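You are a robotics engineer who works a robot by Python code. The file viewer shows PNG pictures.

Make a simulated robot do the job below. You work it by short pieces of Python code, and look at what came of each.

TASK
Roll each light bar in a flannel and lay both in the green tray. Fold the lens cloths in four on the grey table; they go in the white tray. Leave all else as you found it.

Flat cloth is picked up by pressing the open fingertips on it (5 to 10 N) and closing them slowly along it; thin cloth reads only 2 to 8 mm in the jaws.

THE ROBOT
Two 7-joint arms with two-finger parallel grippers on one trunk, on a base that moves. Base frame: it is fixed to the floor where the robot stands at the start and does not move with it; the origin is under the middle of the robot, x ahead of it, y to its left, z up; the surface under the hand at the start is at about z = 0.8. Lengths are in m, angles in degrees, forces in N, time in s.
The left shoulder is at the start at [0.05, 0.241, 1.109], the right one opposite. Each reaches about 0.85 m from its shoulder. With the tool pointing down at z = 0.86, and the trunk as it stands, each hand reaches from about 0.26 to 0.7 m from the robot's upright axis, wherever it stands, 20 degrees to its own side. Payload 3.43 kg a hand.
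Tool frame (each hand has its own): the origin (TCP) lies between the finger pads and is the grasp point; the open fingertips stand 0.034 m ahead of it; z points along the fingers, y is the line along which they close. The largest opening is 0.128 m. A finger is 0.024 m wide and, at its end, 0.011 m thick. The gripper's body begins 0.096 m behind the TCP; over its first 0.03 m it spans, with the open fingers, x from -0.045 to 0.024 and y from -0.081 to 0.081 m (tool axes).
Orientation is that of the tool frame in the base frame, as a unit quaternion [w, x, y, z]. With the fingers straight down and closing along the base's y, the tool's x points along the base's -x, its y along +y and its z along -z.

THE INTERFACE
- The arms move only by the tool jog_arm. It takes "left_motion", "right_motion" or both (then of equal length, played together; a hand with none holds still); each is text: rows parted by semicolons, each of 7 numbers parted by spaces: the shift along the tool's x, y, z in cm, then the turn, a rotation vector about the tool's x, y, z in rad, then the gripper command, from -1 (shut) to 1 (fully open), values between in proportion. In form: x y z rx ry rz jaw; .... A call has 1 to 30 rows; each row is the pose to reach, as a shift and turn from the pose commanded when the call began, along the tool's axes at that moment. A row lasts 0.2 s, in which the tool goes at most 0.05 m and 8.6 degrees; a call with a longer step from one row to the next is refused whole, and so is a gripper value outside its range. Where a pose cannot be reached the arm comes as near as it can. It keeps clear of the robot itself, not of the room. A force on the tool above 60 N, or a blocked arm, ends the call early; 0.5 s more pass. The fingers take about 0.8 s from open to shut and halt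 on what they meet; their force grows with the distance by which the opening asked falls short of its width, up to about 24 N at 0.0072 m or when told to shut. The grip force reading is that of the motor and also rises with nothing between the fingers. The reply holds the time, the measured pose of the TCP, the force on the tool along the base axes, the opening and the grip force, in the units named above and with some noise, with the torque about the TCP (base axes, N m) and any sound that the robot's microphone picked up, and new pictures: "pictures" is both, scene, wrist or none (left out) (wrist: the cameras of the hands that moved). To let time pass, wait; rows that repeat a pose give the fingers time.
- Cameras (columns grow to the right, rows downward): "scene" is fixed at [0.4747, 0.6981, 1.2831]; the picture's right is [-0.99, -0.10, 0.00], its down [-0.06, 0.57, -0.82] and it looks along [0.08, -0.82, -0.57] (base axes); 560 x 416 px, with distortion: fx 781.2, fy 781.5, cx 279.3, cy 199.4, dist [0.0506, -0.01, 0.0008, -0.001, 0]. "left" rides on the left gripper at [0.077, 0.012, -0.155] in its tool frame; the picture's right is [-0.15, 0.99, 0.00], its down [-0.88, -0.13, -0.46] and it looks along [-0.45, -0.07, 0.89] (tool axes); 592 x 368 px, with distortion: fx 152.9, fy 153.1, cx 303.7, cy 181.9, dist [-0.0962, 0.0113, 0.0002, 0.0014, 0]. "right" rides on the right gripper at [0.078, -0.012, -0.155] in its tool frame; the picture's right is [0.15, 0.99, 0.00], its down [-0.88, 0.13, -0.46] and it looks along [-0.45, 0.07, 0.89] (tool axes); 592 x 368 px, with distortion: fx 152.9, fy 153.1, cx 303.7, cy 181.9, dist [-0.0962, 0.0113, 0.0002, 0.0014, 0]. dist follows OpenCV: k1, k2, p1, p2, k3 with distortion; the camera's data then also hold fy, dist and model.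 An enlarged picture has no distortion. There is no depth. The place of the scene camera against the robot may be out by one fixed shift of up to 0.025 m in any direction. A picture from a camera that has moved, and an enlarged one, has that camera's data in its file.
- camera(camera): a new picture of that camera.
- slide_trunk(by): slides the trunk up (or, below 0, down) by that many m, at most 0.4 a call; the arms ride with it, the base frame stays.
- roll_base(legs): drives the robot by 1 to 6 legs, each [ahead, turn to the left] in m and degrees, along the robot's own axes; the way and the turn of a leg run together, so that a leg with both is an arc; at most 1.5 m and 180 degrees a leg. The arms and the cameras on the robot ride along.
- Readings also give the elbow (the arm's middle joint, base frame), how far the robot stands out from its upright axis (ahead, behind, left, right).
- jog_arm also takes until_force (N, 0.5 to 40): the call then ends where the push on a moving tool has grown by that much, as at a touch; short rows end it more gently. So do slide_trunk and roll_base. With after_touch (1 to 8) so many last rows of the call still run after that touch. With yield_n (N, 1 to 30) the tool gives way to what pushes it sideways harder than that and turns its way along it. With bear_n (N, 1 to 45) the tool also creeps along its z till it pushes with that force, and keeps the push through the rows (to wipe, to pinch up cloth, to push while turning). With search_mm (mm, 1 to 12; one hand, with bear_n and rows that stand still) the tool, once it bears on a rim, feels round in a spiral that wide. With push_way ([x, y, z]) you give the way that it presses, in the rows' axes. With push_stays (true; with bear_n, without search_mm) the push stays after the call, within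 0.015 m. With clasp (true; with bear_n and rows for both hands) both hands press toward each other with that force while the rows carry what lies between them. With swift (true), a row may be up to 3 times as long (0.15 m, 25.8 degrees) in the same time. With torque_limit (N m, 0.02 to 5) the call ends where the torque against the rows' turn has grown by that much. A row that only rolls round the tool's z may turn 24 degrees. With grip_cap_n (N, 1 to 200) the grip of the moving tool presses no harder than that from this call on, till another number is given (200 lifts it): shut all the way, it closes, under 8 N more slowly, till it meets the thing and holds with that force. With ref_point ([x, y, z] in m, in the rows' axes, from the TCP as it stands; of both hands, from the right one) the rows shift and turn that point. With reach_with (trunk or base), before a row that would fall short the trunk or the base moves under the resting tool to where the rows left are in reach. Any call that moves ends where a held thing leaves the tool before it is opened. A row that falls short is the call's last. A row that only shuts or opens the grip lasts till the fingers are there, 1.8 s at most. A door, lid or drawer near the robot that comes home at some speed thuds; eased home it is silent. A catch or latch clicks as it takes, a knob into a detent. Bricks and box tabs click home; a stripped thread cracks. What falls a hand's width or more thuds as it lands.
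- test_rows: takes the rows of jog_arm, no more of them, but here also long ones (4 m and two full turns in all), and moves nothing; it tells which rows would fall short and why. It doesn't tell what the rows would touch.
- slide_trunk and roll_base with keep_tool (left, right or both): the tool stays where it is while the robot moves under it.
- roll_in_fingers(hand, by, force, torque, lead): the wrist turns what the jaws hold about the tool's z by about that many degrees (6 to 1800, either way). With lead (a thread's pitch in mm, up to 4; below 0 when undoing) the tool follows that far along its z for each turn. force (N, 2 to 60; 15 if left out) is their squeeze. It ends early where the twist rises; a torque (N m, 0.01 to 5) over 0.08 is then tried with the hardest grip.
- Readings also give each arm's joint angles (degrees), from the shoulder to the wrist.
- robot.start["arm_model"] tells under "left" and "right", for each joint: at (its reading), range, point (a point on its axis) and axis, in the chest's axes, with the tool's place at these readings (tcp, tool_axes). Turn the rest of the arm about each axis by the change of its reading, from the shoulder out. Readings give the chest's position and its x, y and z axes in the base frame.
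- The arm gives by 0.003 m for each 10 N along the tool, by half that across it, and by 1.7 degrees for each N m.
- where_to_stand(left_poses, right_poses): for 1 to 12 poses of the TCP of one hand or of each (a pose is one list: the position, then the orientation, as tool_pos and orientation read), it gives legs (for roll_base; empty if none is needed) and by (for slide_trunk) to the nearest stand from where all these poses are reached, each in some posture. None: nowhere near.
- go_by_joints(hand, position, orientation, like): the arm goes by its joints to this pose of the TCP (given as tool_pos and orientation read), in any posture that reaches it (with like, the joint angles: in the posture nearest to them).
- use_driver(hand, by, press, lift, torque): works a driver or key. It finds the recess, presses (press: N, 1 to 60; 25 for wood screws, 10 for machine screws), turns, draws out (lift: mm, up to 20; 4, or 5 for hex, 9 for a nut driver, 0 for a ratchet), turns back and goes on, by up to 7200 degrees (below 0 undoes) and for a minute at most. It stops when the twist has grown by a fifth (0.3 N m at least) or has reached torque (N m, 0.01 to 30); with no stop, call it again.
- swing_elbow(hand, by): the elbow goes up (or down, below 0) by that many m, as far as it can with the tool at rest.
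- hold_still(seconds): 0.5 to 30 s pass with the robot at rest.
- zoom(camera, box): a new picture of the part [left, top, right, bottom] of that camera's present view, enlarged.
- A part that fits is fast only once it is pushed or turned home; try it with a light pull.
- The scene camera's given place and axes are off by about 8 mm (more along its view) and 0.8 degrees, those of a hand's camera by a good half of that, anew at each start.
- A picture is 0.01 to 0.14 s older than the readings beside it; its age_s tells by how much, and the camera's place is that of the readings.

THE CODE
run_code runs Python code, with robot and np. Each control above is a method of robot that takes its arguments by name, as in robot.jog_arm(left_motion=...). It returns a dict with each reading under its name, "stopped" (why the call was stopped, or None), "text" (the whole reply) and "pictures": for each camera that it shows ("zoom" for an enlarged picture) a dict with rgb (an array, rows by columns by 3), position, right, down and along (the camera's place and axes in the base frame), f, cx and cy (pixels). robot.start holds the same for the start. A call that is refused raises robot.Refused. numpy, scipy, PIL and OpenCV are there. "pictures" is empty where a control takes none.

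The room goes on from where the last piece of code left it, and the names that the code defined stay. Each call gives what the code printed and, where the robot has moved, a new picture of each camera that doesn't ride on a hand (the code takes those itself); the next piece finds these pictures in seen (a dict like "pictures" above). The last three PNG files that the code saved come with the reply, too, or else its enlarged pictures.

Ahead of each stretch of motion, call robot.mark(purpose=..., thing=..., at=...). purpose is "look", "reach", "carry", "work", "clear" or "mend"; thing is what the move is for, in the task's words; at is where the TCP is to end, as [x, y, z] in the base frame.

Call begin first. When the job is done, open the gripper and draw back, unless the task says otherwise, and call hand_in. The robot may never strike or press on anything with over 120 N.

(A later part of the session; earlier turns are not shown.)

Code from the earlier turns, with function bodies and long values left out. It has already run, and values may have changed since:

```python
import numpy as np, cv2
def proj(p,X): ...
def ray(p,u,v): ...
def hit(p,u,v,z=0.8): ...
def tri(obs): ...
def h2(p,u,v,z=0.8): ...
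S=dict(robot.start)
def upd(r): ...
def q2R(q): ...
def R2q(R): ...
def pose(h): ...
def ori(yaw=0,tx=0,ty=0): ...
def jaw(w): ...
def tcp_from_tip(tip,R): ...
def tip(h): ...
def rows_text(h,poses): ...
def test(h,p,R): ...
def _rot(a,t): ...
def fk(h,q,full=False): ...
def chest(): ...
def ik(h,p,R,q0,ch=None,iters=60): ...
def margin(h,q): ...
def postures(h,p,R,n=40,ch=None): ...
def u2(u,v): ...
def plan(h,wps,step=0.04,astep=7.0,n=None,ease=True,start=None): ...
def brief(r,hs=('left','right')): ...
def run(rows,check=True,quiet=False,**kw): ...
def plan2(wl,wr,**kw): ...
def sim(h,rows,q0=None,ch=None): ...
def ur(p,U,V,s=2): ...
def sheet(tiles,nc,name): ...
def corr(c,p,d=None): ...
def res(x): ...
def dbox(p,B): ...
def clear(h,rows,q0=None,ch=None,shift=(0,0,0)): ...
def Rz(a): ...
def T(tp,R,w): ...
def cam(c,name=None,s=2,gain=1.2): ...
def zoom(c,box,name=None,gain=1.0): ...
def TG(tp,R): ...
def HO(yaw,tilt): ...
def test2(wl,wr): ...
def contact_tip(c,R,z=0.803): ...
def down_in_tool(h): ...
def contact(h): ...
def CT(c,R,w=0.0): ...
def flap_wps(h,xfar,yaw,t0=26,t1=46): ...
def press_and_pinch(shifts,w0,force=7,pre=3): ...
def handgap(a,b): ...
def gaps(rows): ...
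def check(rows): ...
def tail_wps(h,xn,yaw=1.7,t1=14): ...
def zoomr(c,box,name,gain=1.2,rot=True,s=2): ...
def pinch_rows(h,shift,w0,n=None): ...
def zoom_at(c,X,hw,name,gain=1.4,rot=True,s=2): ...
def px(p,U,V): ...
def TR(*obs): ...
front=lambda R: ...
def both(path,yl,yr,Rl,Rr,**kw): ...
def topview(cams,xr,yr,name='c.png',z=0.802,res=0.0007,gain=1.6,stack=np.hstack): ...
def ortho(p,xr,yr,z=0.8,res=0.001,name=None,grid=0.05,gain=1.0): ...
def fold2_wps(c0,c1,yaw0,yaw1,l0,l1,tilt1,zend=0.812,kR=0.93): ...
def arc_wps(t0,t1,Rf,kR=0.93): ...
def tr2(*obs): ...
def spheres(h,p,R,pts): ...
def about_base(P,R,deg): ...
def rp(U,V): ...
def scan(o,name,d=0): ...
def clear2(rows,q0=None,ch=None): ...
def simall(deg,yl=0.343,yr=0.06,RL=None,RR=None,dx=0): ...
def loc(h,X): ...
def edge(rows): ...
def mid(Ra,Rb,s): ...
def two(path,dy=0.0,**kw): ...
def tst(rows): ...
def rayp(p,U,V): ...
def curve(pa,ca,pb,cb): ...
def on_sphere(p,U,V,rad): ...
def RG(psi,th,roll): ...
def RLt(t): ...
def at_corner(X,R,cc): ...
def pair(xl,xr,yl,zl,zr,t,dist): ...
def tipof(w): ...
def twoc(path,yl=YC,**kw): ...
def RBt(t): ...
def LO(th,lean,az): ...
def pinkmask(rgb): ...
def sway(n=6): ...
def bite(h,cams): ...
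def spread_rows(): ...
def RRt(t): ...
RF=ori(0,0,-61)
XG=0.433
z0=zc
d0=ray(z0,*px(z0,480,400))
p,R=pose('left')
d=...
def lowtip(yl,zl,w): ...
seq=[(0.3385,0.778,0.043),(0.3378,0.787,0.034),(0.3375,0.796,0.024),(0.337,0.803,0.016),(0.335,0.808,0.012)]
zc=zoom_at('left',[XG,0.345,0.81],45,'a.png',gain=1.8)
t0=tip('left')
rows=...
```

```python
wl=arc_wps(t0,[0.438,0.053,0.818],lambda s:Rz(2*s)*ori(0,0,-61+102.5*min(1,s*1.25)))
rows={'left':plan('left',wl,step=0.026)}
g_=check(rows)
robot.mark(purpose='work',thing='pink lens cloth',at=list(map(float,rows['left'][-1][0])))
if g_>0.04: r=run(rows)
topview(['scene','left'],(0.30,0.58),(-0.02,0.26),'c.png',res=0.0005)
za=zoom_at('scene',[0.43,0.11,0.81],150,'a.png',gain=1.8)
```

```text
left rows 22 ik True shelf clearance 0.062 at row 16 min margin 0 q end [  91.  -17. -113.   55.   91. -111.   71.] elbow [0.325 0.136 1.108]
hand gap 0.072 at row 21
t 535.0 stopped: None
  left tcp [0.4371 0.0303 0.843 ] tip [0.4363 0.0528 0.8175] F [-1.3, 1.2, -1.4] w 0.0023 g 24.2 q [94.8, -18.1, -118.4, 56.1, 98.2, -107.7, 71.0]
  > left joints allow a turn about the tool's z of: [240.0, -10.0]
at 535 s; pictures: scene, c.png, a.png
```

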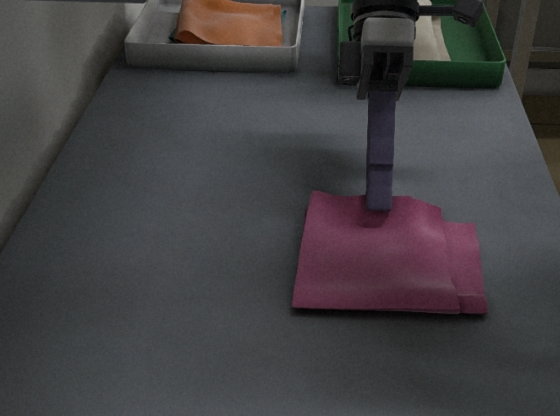

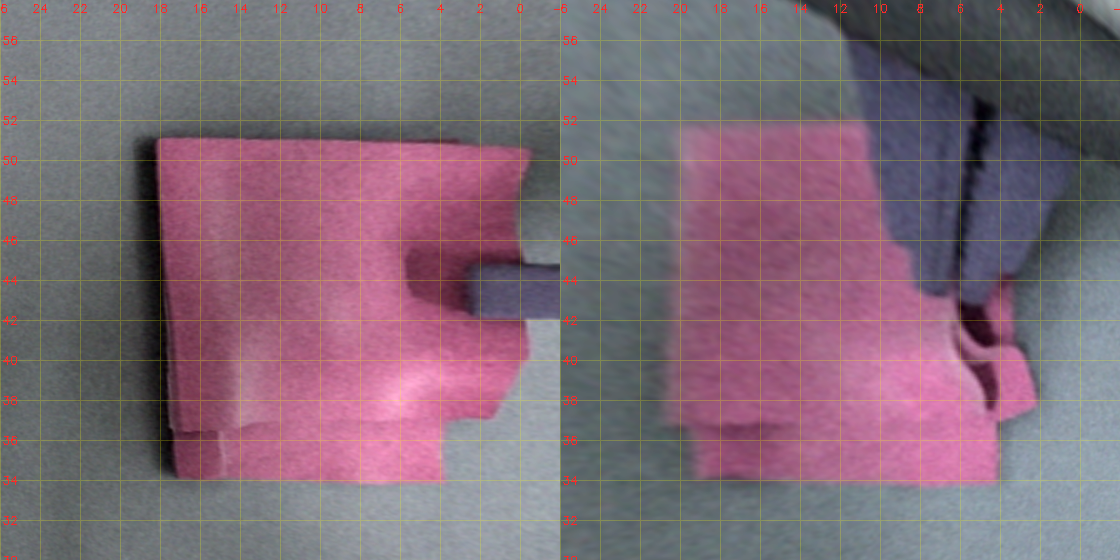

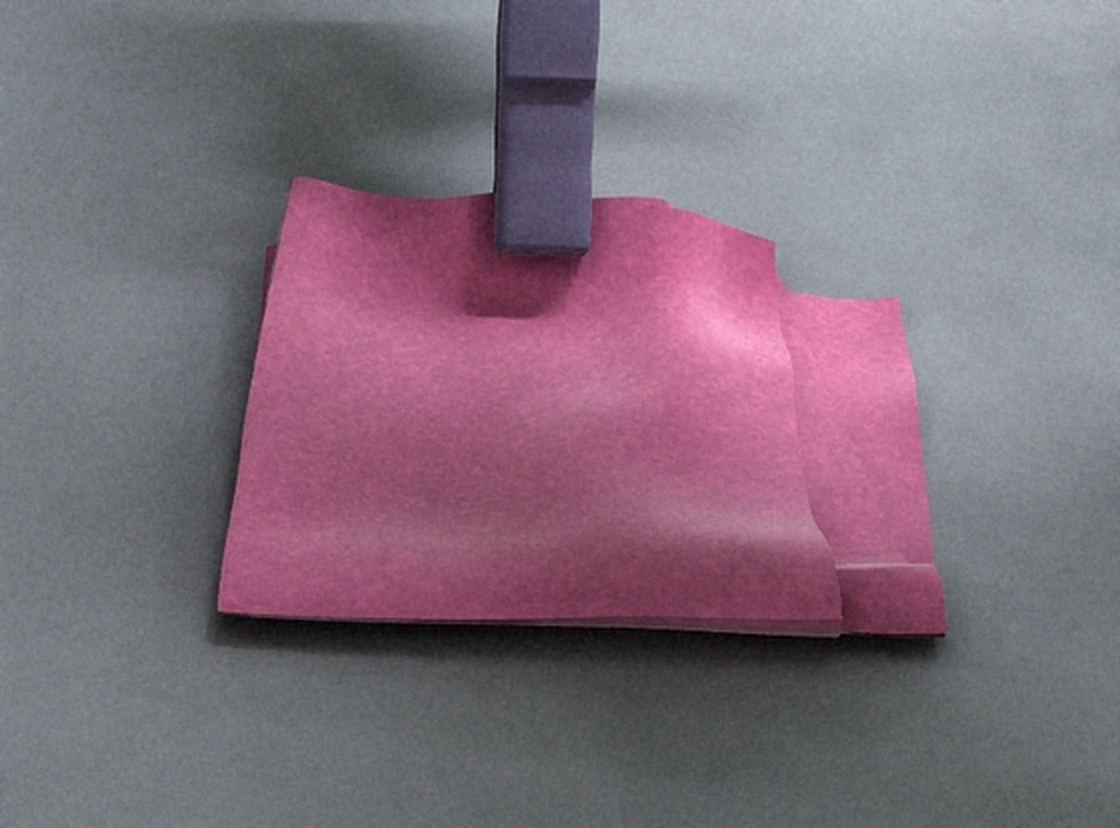

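```python
p,R=pose('left'); t=tip('left')
rows=[(p+[0,0,0.002],R,jaw(0.018)),(p+[0,0,0.003],R,jaw(0.018))]
PK=HO(-5,40)
wl=[T(t+[0,-0.02,0.013],R,0.018),T(t+[0,-0.032,0.04],mid(R,PK,0.1),0.02),T((0.43,0.06,0.93),mid(R,PK,0.45),0.03),T((0.425,0.19,1.03),mid(R,PK,0.8),0.04),T((0.42,0.32,1.10),PK,0.04)]
rows={'left':rows+plan('left',wl,start=rows[-1],step=0.036)}
g_=check(rows); clear2(rows['left'])
robot.mark(purpose='clear',thing='pink lens cloth',at=list(map(float,rows['left'][-1][0])))
if g_>0.035: r=run(rows)
topview(['scene','left','right'],(0.30,0.56),(-0.01,0.24),'c.png',res=0.0005)
za=zoom_at('scene',[0.43,0.11,0.81],130,'a.png',gain=1.8); zc=zoom_at('left',[0.43,0.13,0.81],55,'b.png',gain=1.6)
```

```text
left rows 19 ik True shelf clearance 0.088 at row 3 min margin 2 q end [135.  80. -93. 127.  95. -89.  44.] elbow [0.086 0.543 1.162]
hand gap 0.051 at row 4
left shelf-2 clearance 0.097 at row 18
NOT RUN: left hand would fall short: row 4 (row 4: the arm would meet the robot's body; short by 0.018 m and 2.0 degrees; another posture of the arm reaches the last pose; with reach_with the robot looks for a place from which the rows are in reach)
at 535 s; pictures: scene, c.png, a.png, b.png
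```

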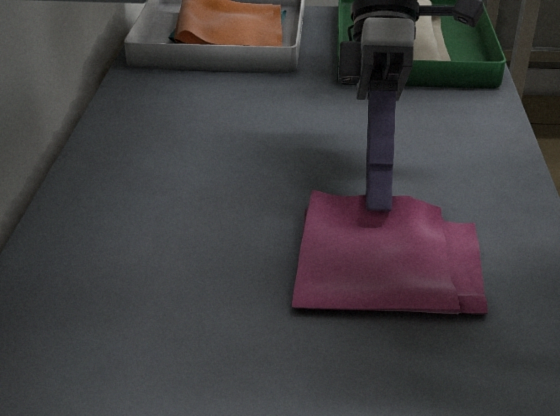

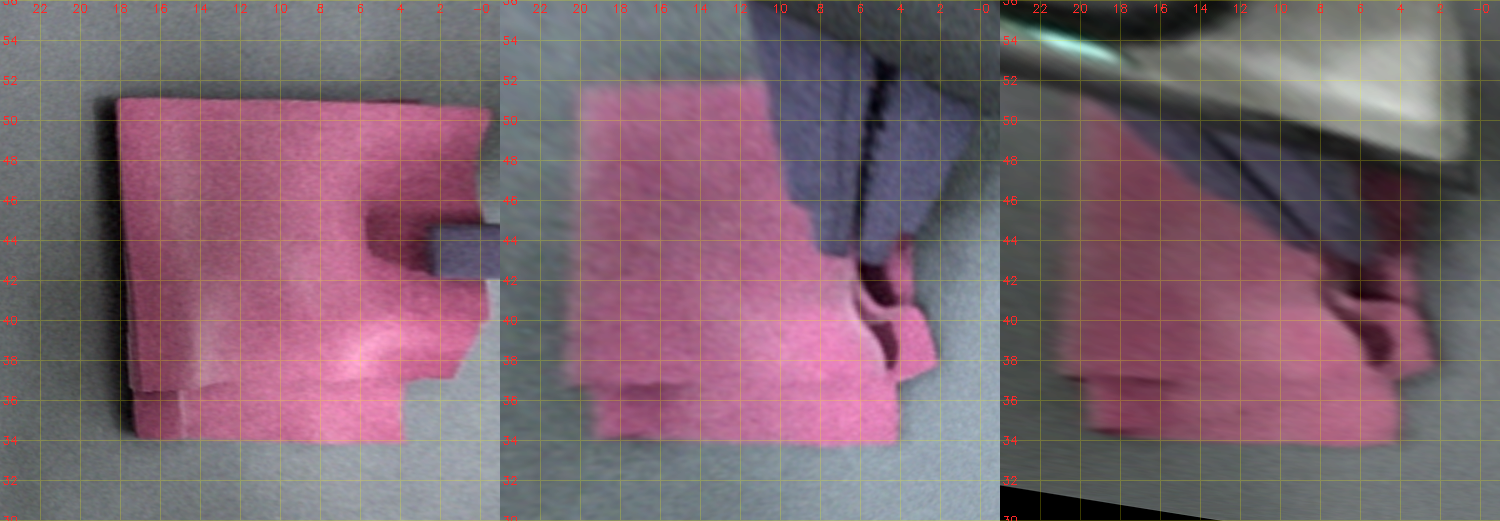

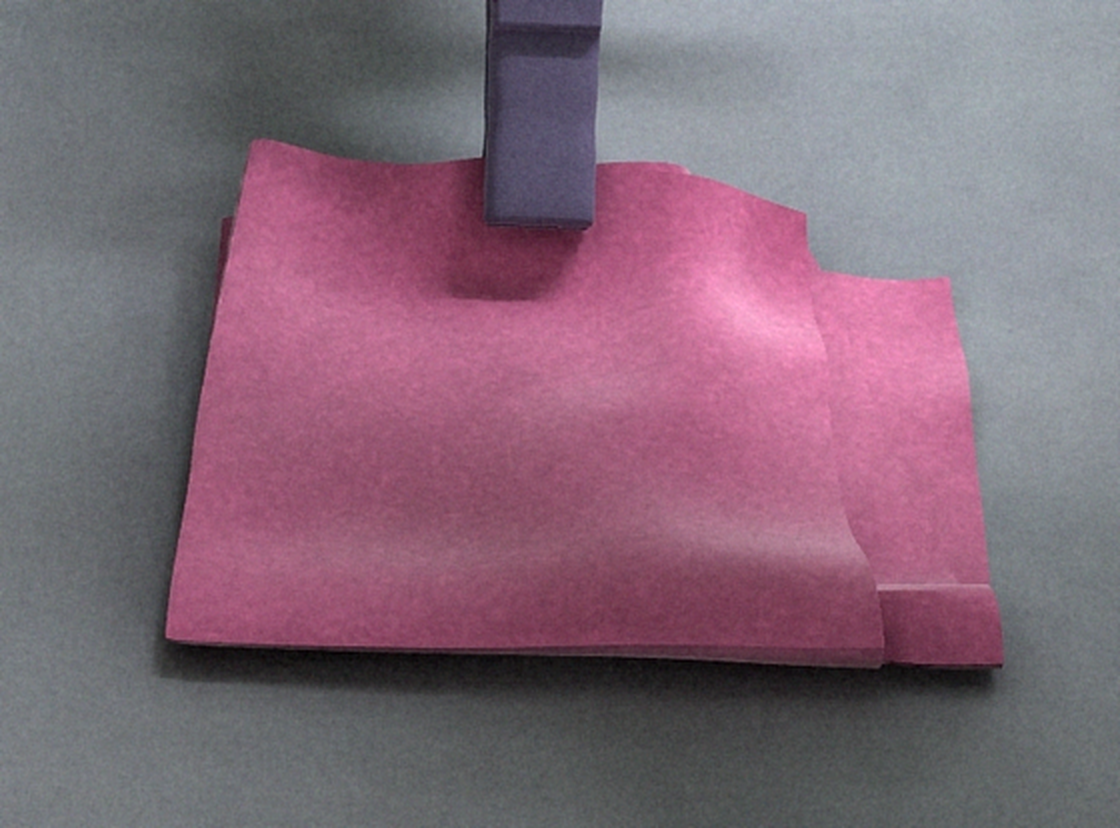

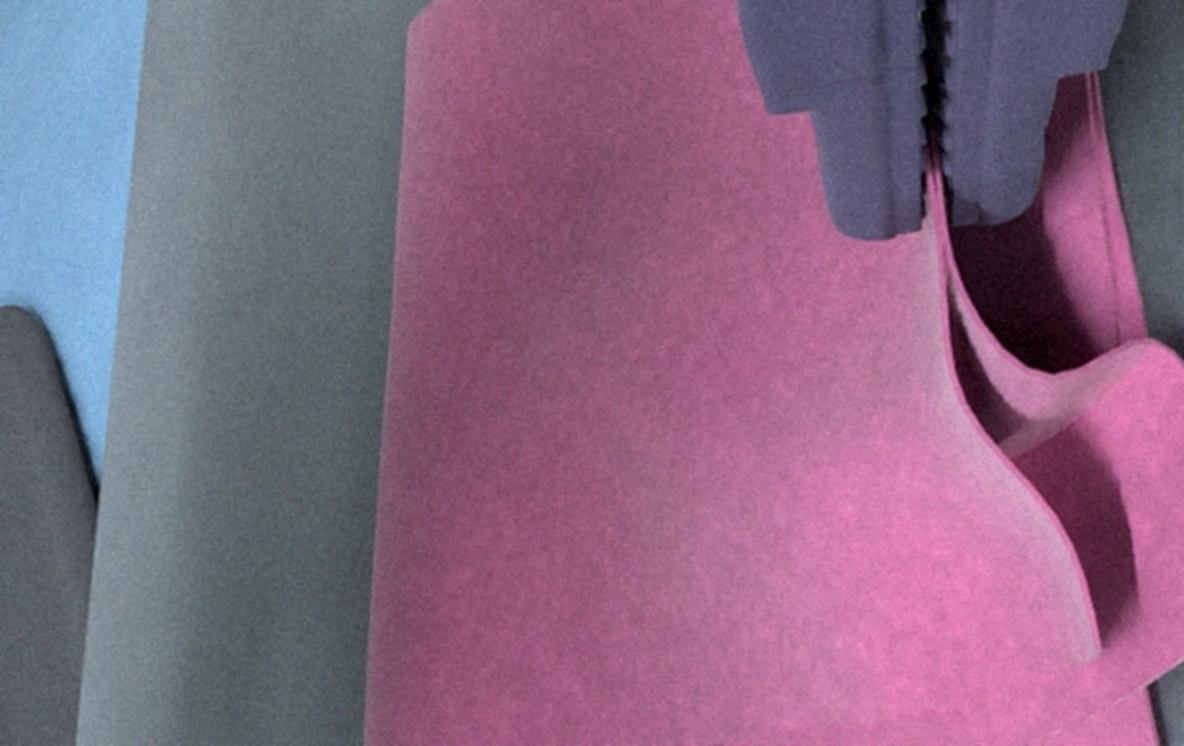

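```python
zc=zoom_at('left',[0.385,0.045,0.81],60,'b.png',gain=1.7); zb=zoom_at('right',[0.39,0.05,0.81],30,'c.png',gain=1.9); za=zoom_at('scene',[0.385,0.06,0.81],60,'a.png',gain=1.9)
```

```text
at 535 s; pictures: b.png, c.png, a.png
```

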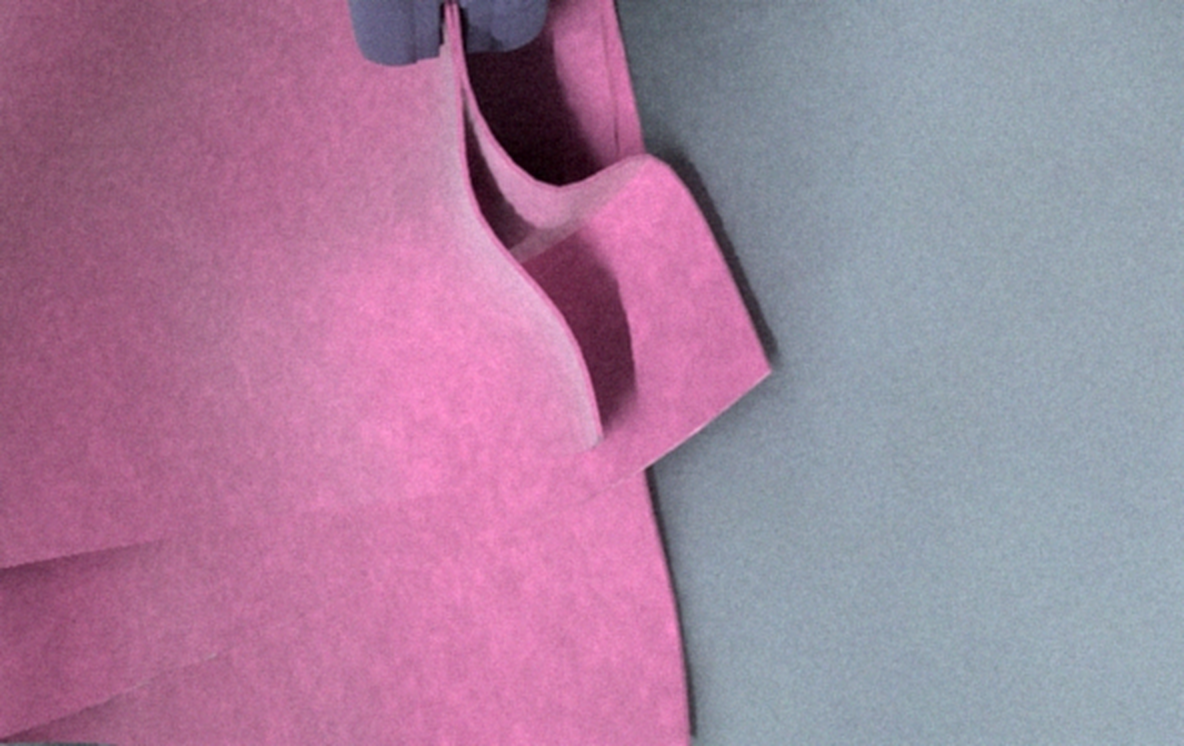

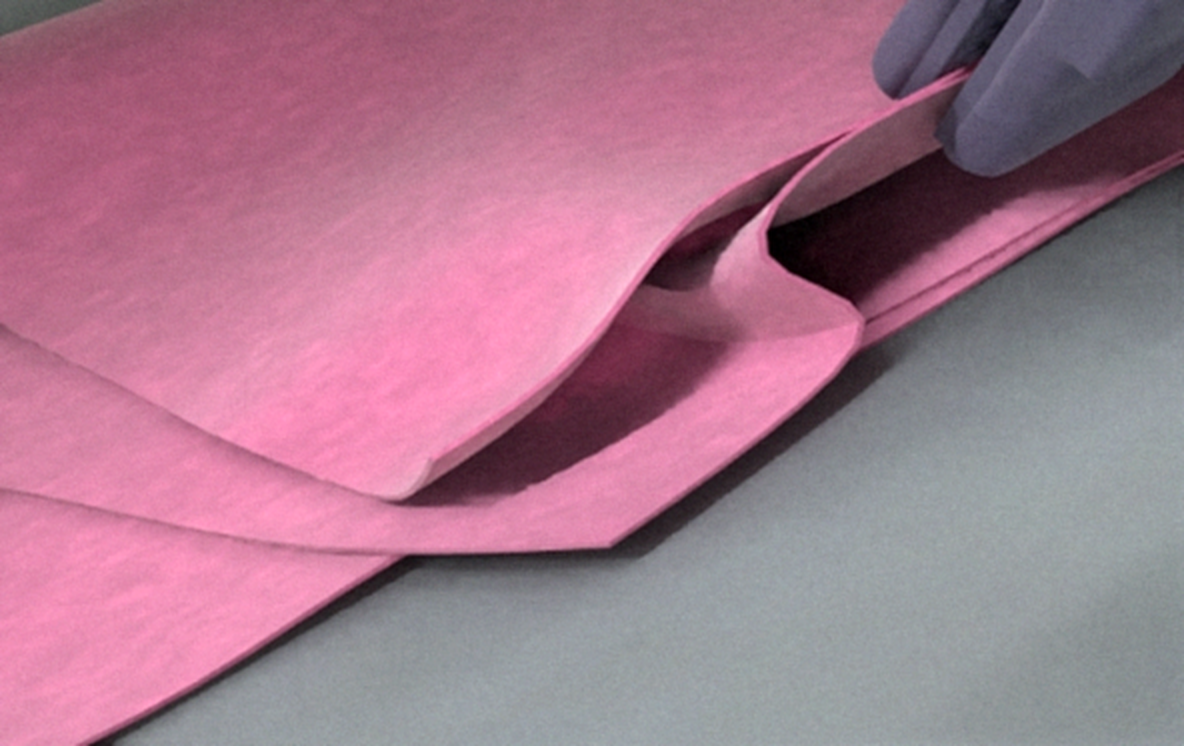

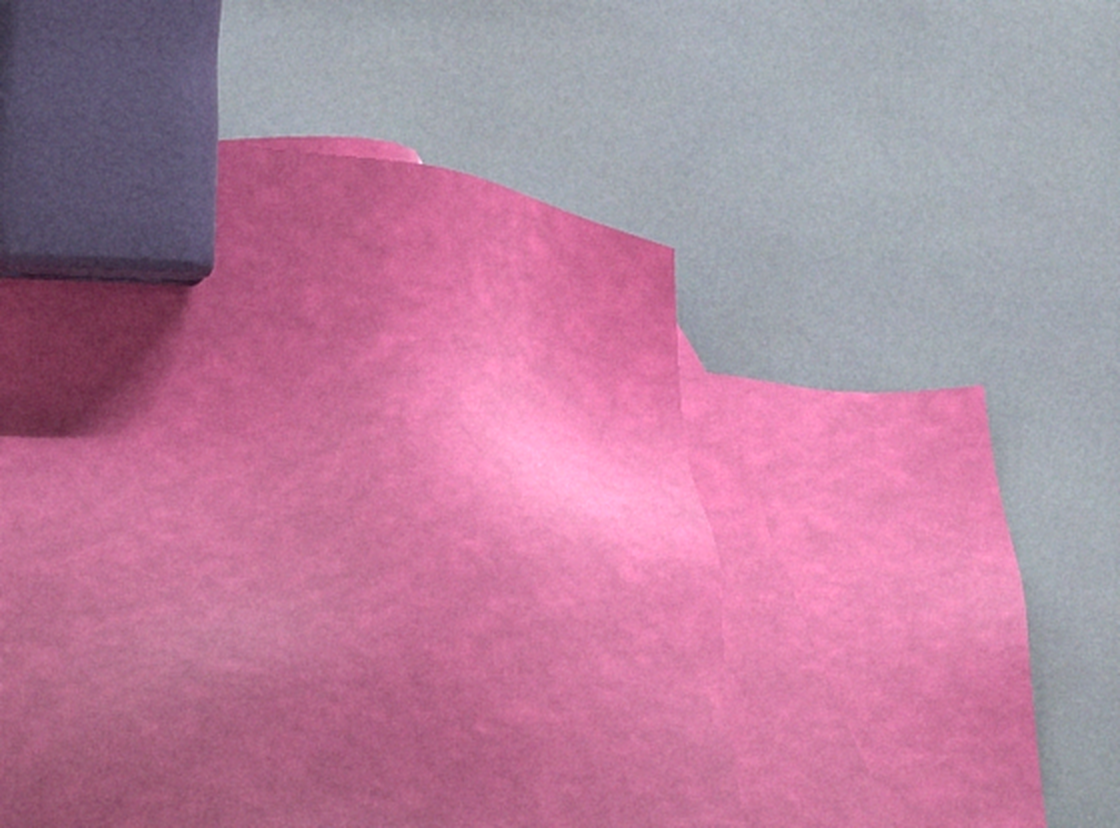

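```python
p,R=pose('left'); t=tip('left')
rows=[(p+[0,0,0.002],R,jaw(0.018)),(p+[0,0,0.003],R,jaw(0.018))]
Rw=lambda a: Rz(2)*ori(0,0,a)
wl=[T(t+[0.001,-0.017,0.015],Rw(37),0.018),T(t+[0.001,-0.026,0.042],mid(Rw(32),PK,0.06),0.02),T((0.43,0.06,0.93),mid(R,PK,0.5),0.03),T((0.425,0.19,1.03),mid(R,PK,0.82),0.04),T((0.42,0.32,1.10),PK,0.04)]
rows={'left':rows+plan('left',wl,start=rows[-1],step=0.036)}
g_=check(rows); clear2(rows['left']); print(np.round([tipof(x) for x in rows['left'][:8]],3))
robot.mark(purpose='clear',thing='pink lens cloth',at=list(map(float,rows['left'][-1][0])))
if g_>0.035: r=run(rows)
topview(['scene','left','right'],(0.30,0.56),(-0.01,0.24),'c.png',res=0.0005)
za=zoom_at('scene',[0.43,0.11,0.81],130,'a.png',gain=1.8); zc=zoom_at('left',[0.43,0.13,0.81],55,'b.png',gain=1.6)
```

```text
left rows 19 ik True shelf clearance 0.076 at row 4 min margin 5 q end [135.  80. -93. 127.  95. -89.  44.] elbow [0.085 0.543 1.162]
hand gap 0.072 at row 2
left shelf-2 clearance 0.097 at row 18
[[0.436 0.053 0.819]
 [0.436 0.053 0.82 ]
 [0.437 0.042 0.827]
 [0.438 0.032 0.839]
 [0.437 0.027 0.86 ]
 [0.436 0.031 0.883]
 [0.433 0.043 0.905]
 [0.43  0.058 0.926]]
t 539.3 stopped: None
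  left tcp [0.3984 0.3219 1.1269] tip [0.4203 0.32   1.101 ] F [-2.2, -0.9, 1.2] w 0.0403 g 0.0 q [131.1, 79.6, -88.1, 127.4, 94.0, -89.6, 43.7]
  > left joints allow a turn about the tool's z of: [210.0, -120.0]
at 539 s; pictures: scene, c.png, a.png, b.png
```

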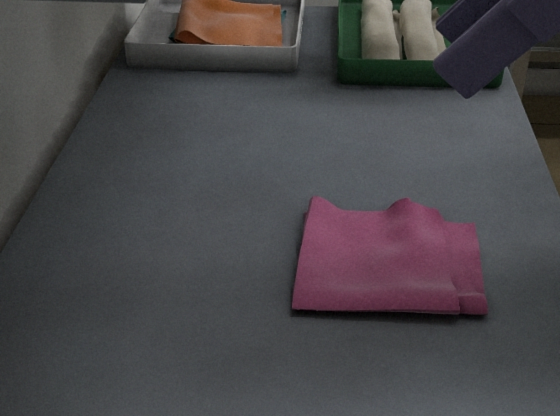

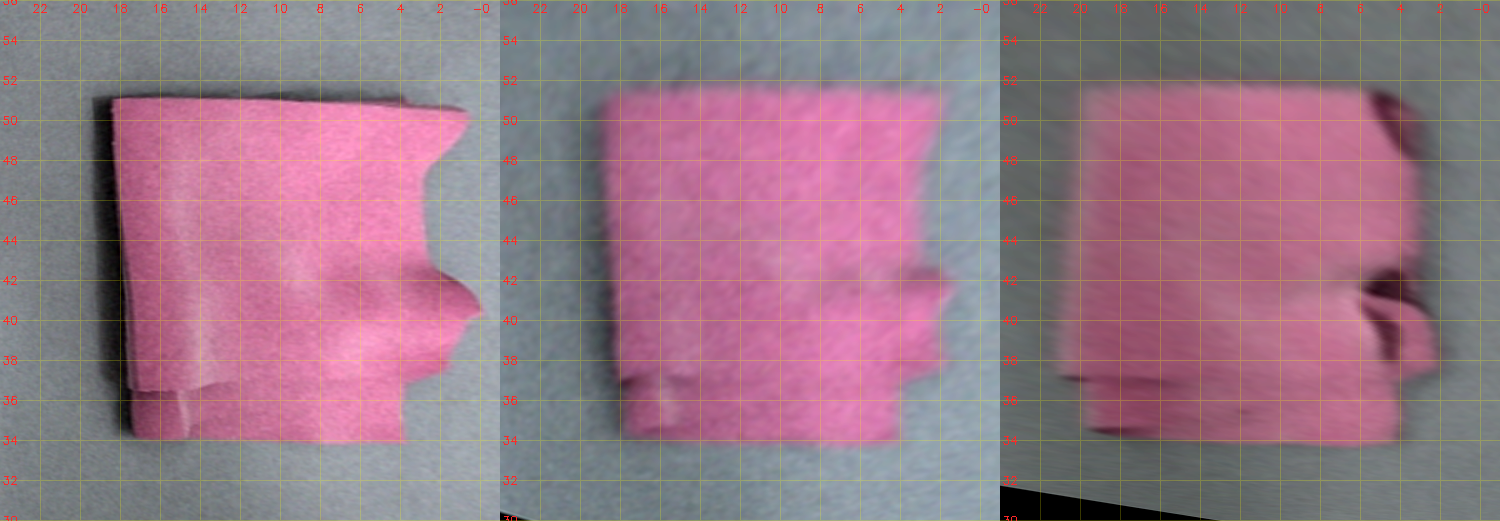

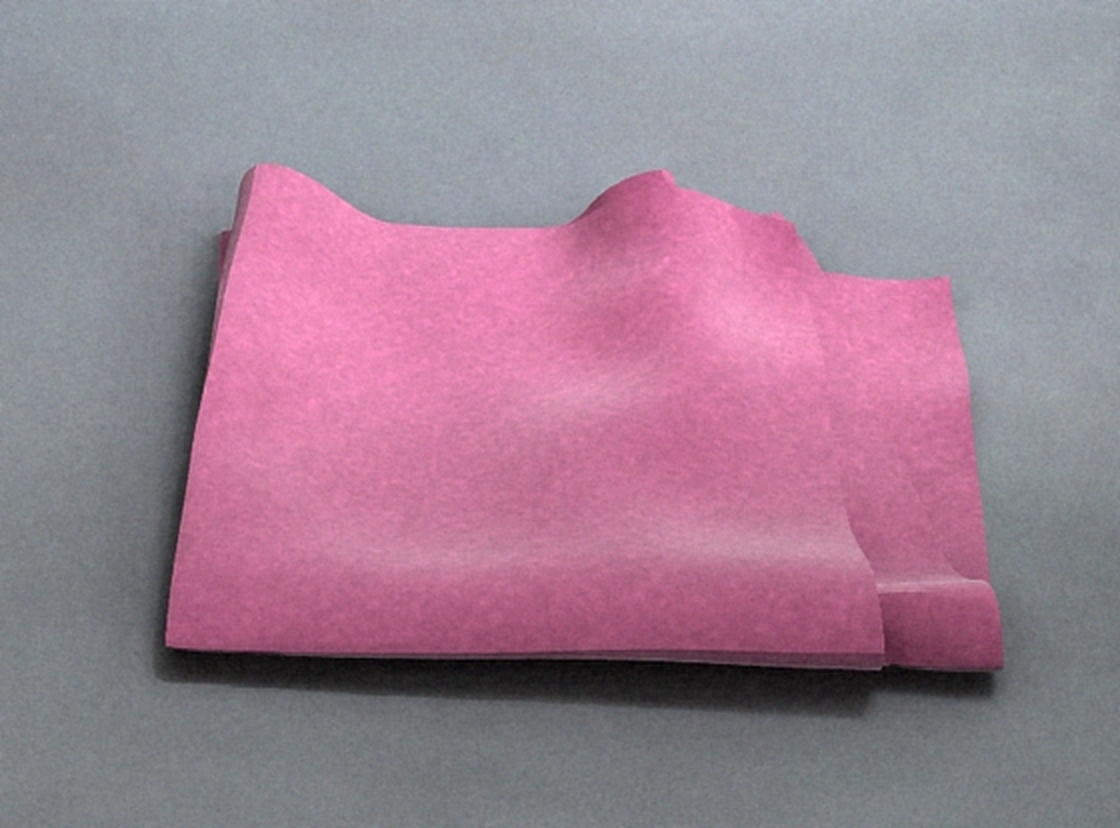

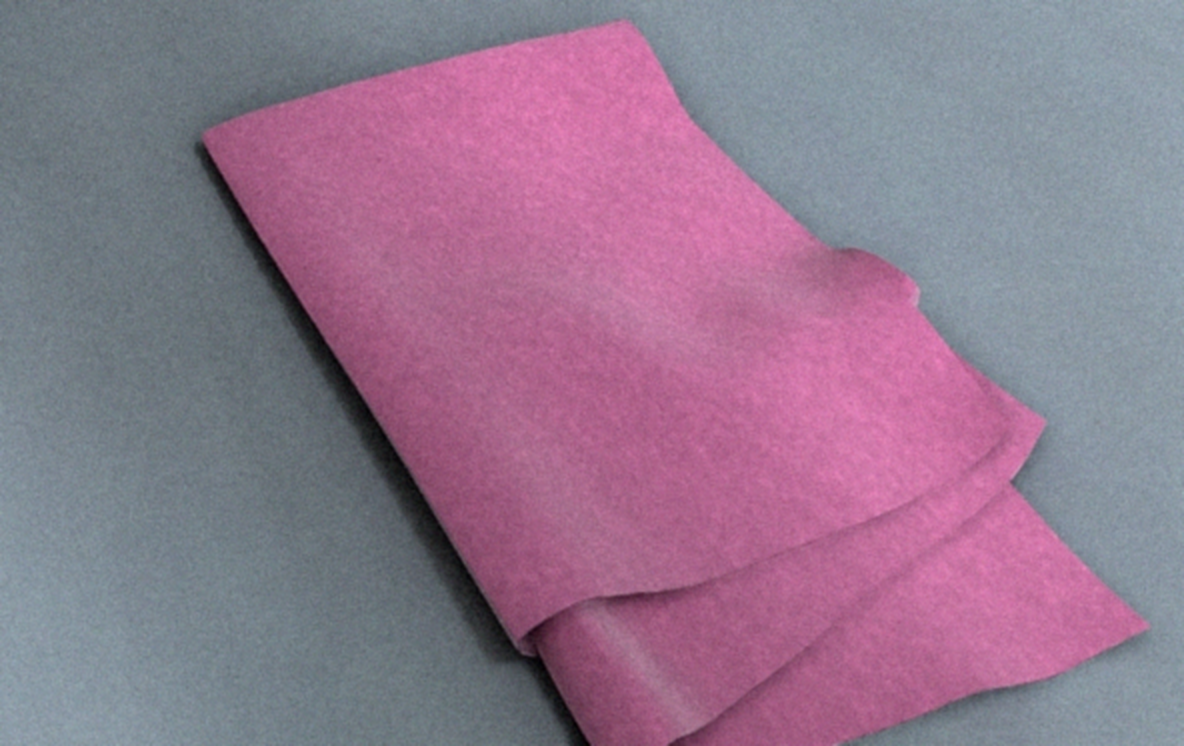

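```python
print('nose far',TR((za,166,645),(zc,203,138)),'nose near',TR((za,882,655),(zc,518,638)),TR((za,882,668),(zc,525,657)))
RT=Rz(-2)*ori(0,50,-2.5)
tg=contact_tip((0.425,0.175),RT,0.8045)
rows={'right':plan('right',[T((0.45,-0.05,0.95),mid(pose('right')[1],RT,0.6),0.04),T(tg+[0,-0.02,0.06],RT,0.04),T(tg,RT,0.04)])}
check(rows); tst(rows)
```

```text
nose far (array([0.5094, 0.1901, 0.807 ]), np.float64(1.7)) nose near (array([0.3678, 0.1858, 0.8142]), np.float64(0.7)) (array([0.3666, 0.1841, 0.8088]), np.float64(2.1))
right rows 17 ik True shelf clearance 0.129 at row 0 min margin 0 q end [  72.  -23. -100.   82. -153.  103.  -75.] elbow [ 0.297 -0.101  1.021]
hand gap 0.120 at row 13
right hand would fall short: row 14, 15, 16, 17 (row 14: the arm would meet the robot's body; short by 0.017 m and 1.0 degrees; no clear posture reaches the last pose from here; it does with the tool turned by [7.0, 11.0, 8.0] degrees about the base axes; with reach_with the robot looks for a place from which the rows are in reach)
at 539 s; pictures: scene
```

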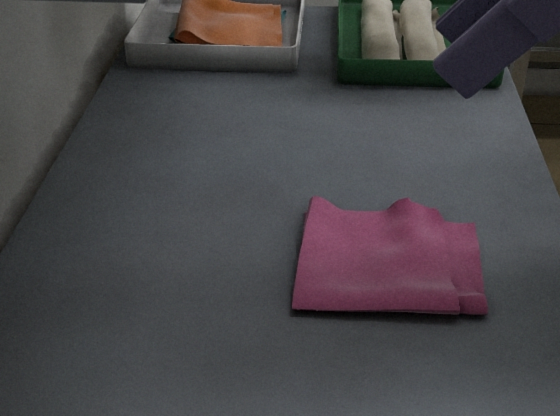

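```python
RT=Rz(1.5)*ori(0,50,-2.5); W0=0.044
tg=contact_tip((0.425,0.172),RT,0.8045)
Pp,Rp=about_base(tcp_from_tip(tg+[0,0,0.045],RT),RT,-20)
rows={'right':plan('right',[T((0.468,-0.13,0.94),mid(pose('right')[1],Rp,0.5),0.044),(Pp,Rp,jaw(W0))])}
check(rows)
robot.mark(purpose='reach',thing='pink lens cloth',at=list(map(float,tcp_from_tip(tg,RT))))
r=run(rows)
if r and not r['stopped']:
    r=upd(robot.roll_base(legs=[[0,20]])); brief(r); print(S['robot x, y, heading'])
zb=zoom_at('right',[0.42,0.17,0.815],60,'b.png',gain=1.7); za=zoom_at('scene',[0.43,0.15,0.825],110,'a.png',gain=1.8)
```

```text
right rows 11 ik True shelf clearance 0.129 at row 0 min margin 4 q end [ 103.   -8. -114.  104. -120.   97.  -48.] elbow [ 0.333 -0.18   1.168]
hand gap 0.192 at row 10
t 542.0 stopped: None
  right tcp [0.44   0.0179 0.88  ] tip [0.4644 0.0087 0.8582] F [0.4, -1.3, 0.7] w 0.0418 g 0.1 q [102.4, -7.8, -113.6, 104.1, -120.6, 97.6, -47.6]
  > right joints allow a turn about the tool's z of: [230.0, -120.0]
t 543.5 stopped: None
  left tcp [0.2648 0.4442 1.1272] tip [0.286  0.4499 1.1012] F [0.3, -0.4, 1.4] w 0.0403 g 0.1 q [131.0, 79.5, -88.1, 127.1, 94.1, -89.7, 43.7]
  right tcp [0.4074 0.1717 0.8808] tip [0.4335 0.1715 0.859 ] F [-0.6, 1.4, -0.8] w 0.0418 g 0.0 q [102.6, -7.5, -113.5, 104.3, -120.6, 97.5, -47.7]
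[-0.0184, -0.0045, 19.9]
at 544 s; pictures: scene, b.png, a.png
```

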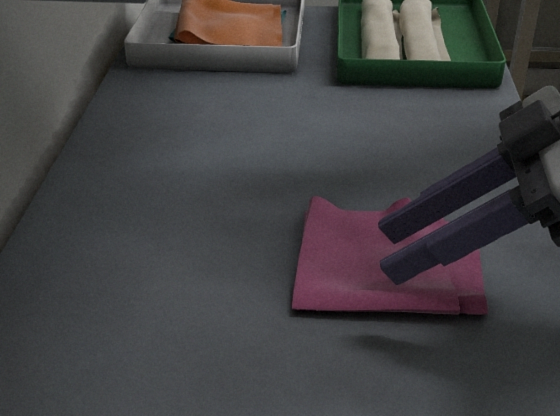

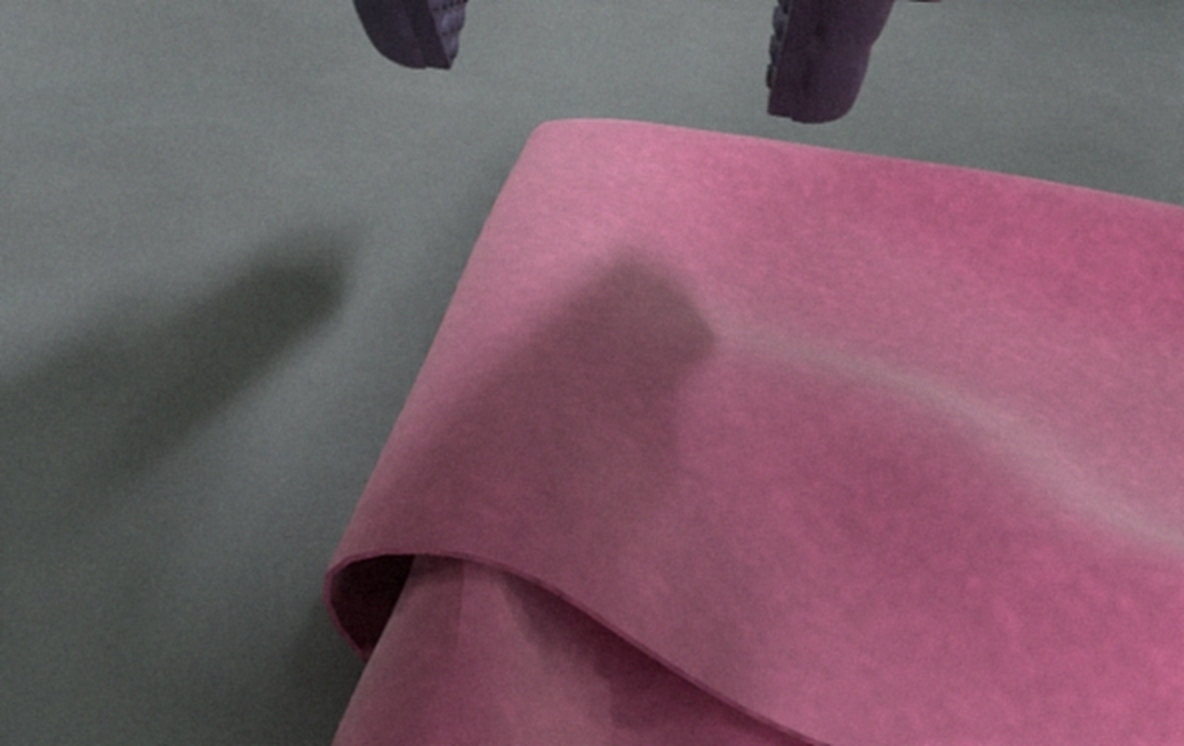

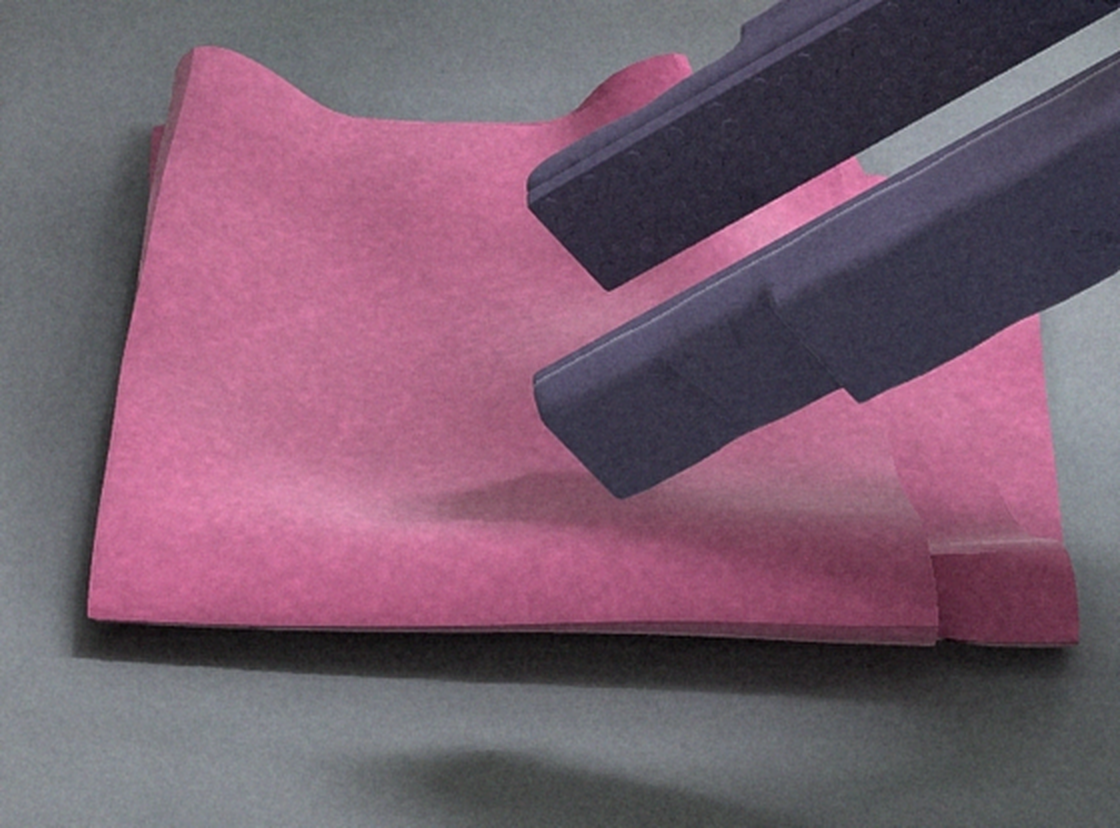

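```python
print('nose near',TR((za,937,630),(zb,325,590)),'nose far',TR((za,88,616),(zb,530,140)))
print('inner finger corner',TR((za,610,290),(zb,768,114)), (pose('right')[0]+pose('right')[1].apply([0.012,-0.021,0.0315])).round(4))
print('loop top',TR((za,934,575),(zb,440,555)))
d=ray(zb,*px(zb,430,340)); print([hit(zb,*px(zb,430,340),z).round(4) for z in (0.806,0.812,0.818)])
```

```text
nose near (array([0.3671, 0.1877, 0.8142]), np.float64(5.6)) nose far (array([0.5087, 0.1923, 0.8065]), np.float64(7.5))
inner finger corner (array([0.4242, 0.1502, 0.8523]), np.float64(3.8)) [0.4244 0.15   0.8522]
loop top (array([0.3681, 0.1775, 0.8189]), np.float64(0.0))
[array([0.4276, 0.1931, 0.806 ]), array([0.4179, 0.1912, 0.812 ]), array([0.4081, 0.1893, 0.818 ])]
at 544 s; pictures: none, as the robot has not moved
```

```python
tg=contact_tip((0.425,0.1745),RT,0.8045)
rows={'right':plan('right',[T(tg+[0,0.001,0.02],RT,W0),T(tg,RT,W0)],step=0.014)}
r=run(rows)
if r and not r['stopped']:
    robot.mark(purpose='work',thing='pink lens cloth',at=list(map(float,pose('right')[0]+[0,-0.018,0])))
    r=press_and_pinch({'right':[0,-0.018,0]},0.042,force=5,pre=2)
zb=zoom_at('right',[0.41,0.155,0.82],60,'b.png',gain=1.8); za=zoom_at('scene',[0.43,0.13,0.825],110,'a.png',gain=1.8); zc=zoom_at('left',[0.43,0.13,0.82],50,'c.png',gain=1.6)
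```

```text
t 545.2 stopped: None
  right tcp [0.4065 0.1757 0.8351] tip [0.4326 0.1753 0.8133] F [0.4, 1.0, 1.5] w 0.0418 g 0.0 q [97.6, -10.5, -118.6, 100.5, -124.2, 95.2, -45.3]
  > right joints allow a turn about the tool's z of: [240.0, -80.0]
t 547.7 stopped: None
  right tcp [0.4064 0.1581 0.8328] tip [0.4325 0.1579 0.811 ] F [-0.9, 2.9, 4.7] w 0.0127 g 21.5 q [98.0, -8.0, -119.5, 104.7, -125.1, 95.3, -43.3]
  > right joints allow a turn about the tool's z of: [240.0, -90.0]
at 548 s; pictures: scene, b.png, a.png, c.png
```

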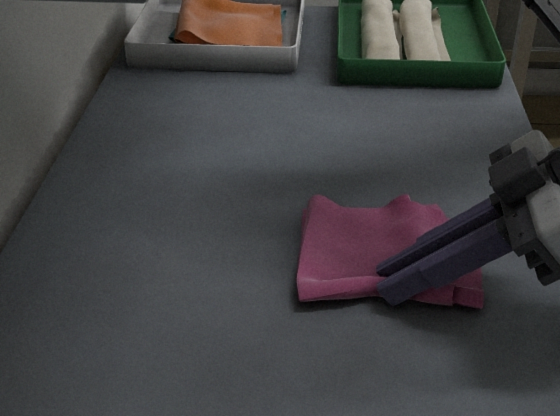

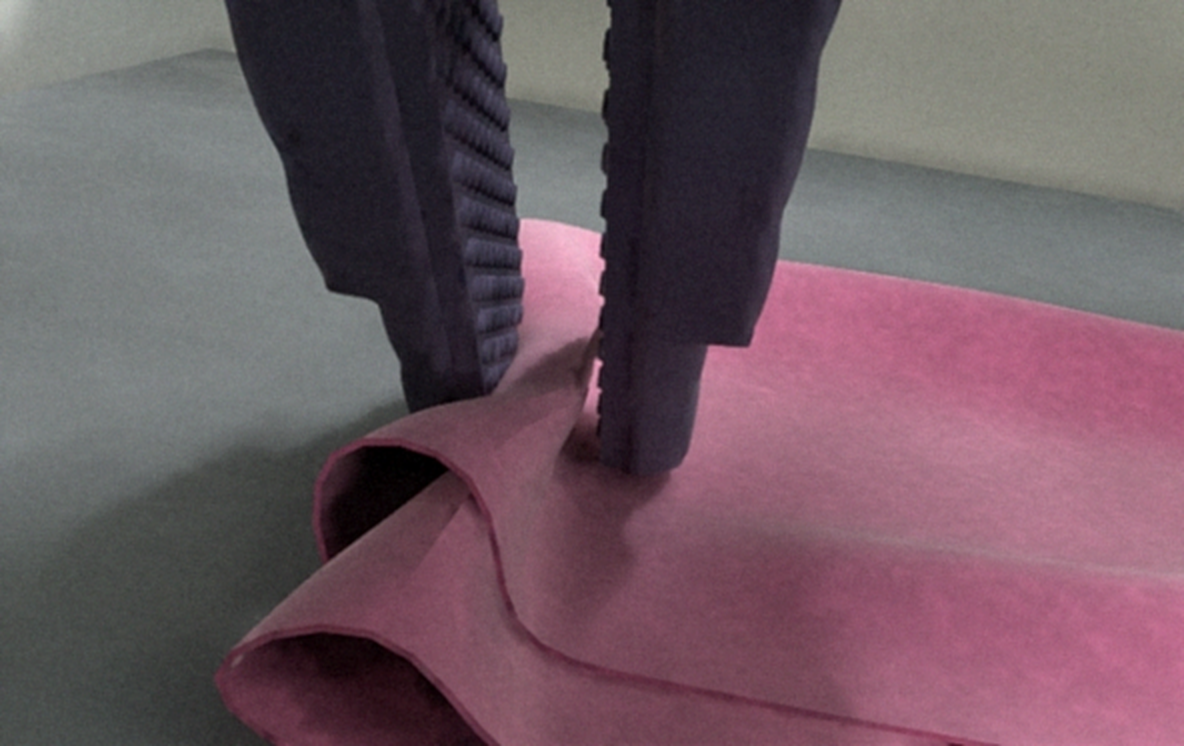

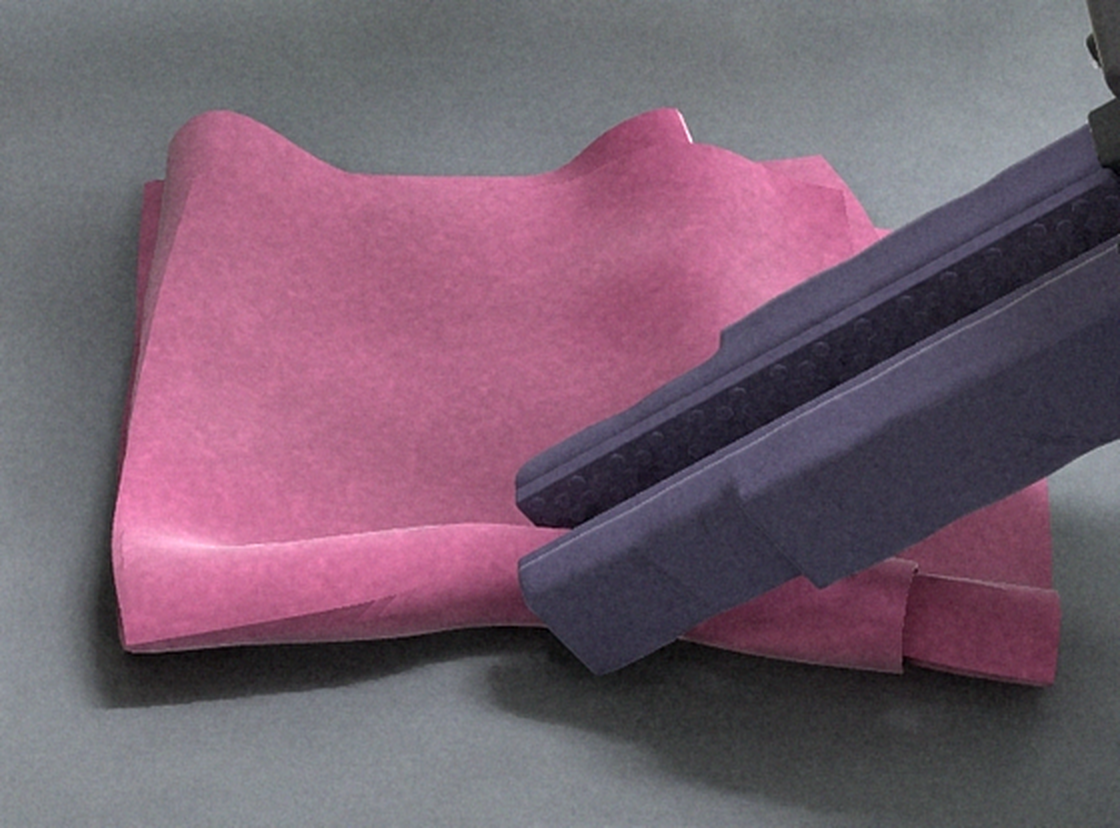

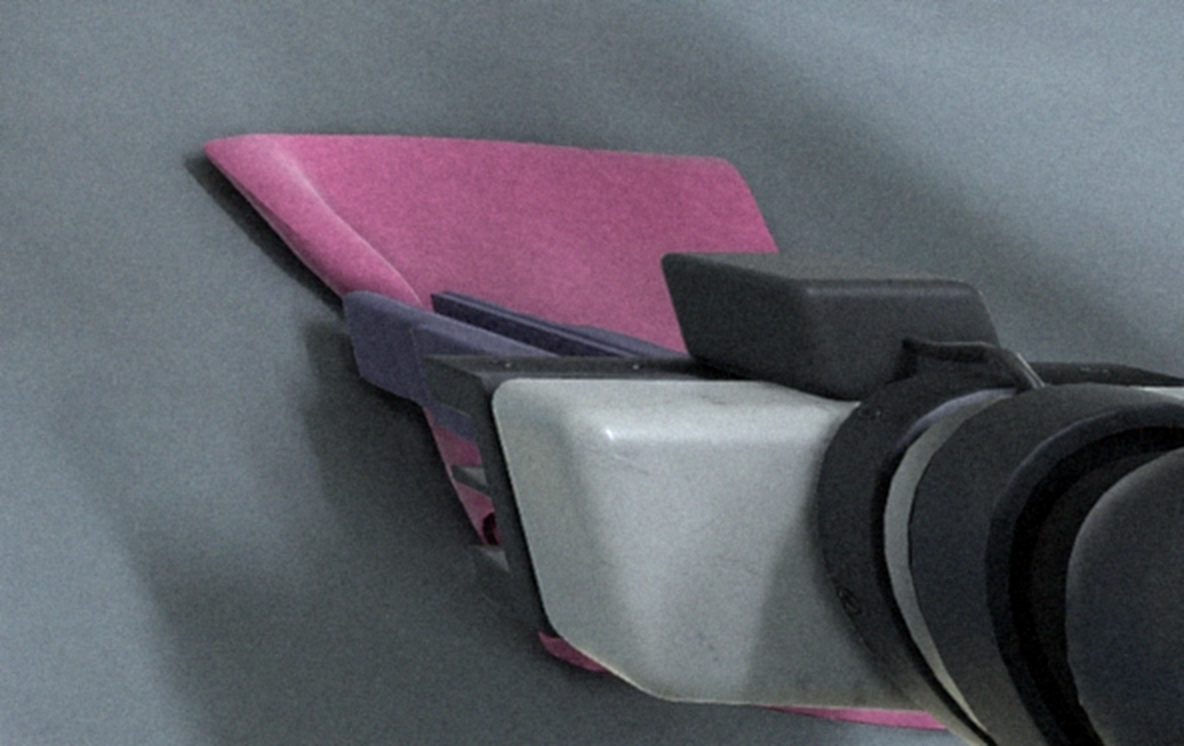

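```python
p,R=pose('right')
seq=[(0.0,0.020),(0.003,0.024),(0.0065,0.028),(0.011,0.028),(0.016,0.028),(0.0195,0.028),(0.0195,0.028)]
rows={'right':[(p+[0,dy,0],R,jaw(w)) for dy,w in seq]}
robot.mark(purpose='mend',thing='pink lens cloth',at=list(map(float,rows['right'][-1][0])))
r=run(rows,bear_n=4,push_way=down_in_tool('right'))
zb=zoom_at('right',[0.41,0.165,0.82],60,'b.png',gain=1.8); za=zoom_at('scene',[0.43,0.13,0.825],110,'a.png',gain=1.8); zc=zoom_at('left',[0.43,0.13,0.82],50,'c.png',gain=1.6)
```

```text
t 549.9 stopped: None
  right tcp [0.407  0.1758 0.8323] tip [0.4332 0.1755 0.8107] F [-0.1, -1.8, 4.9] w 0.0278 g 1.1 q [97.4, -10.7, -119.1, 100.1, -124.4, 95.0, -45.3]
  > right joints allow a turn about the tool's z of: [240.0, -70.0]
at 550 s; pictures: scene, b.png, a.png, c.png
```

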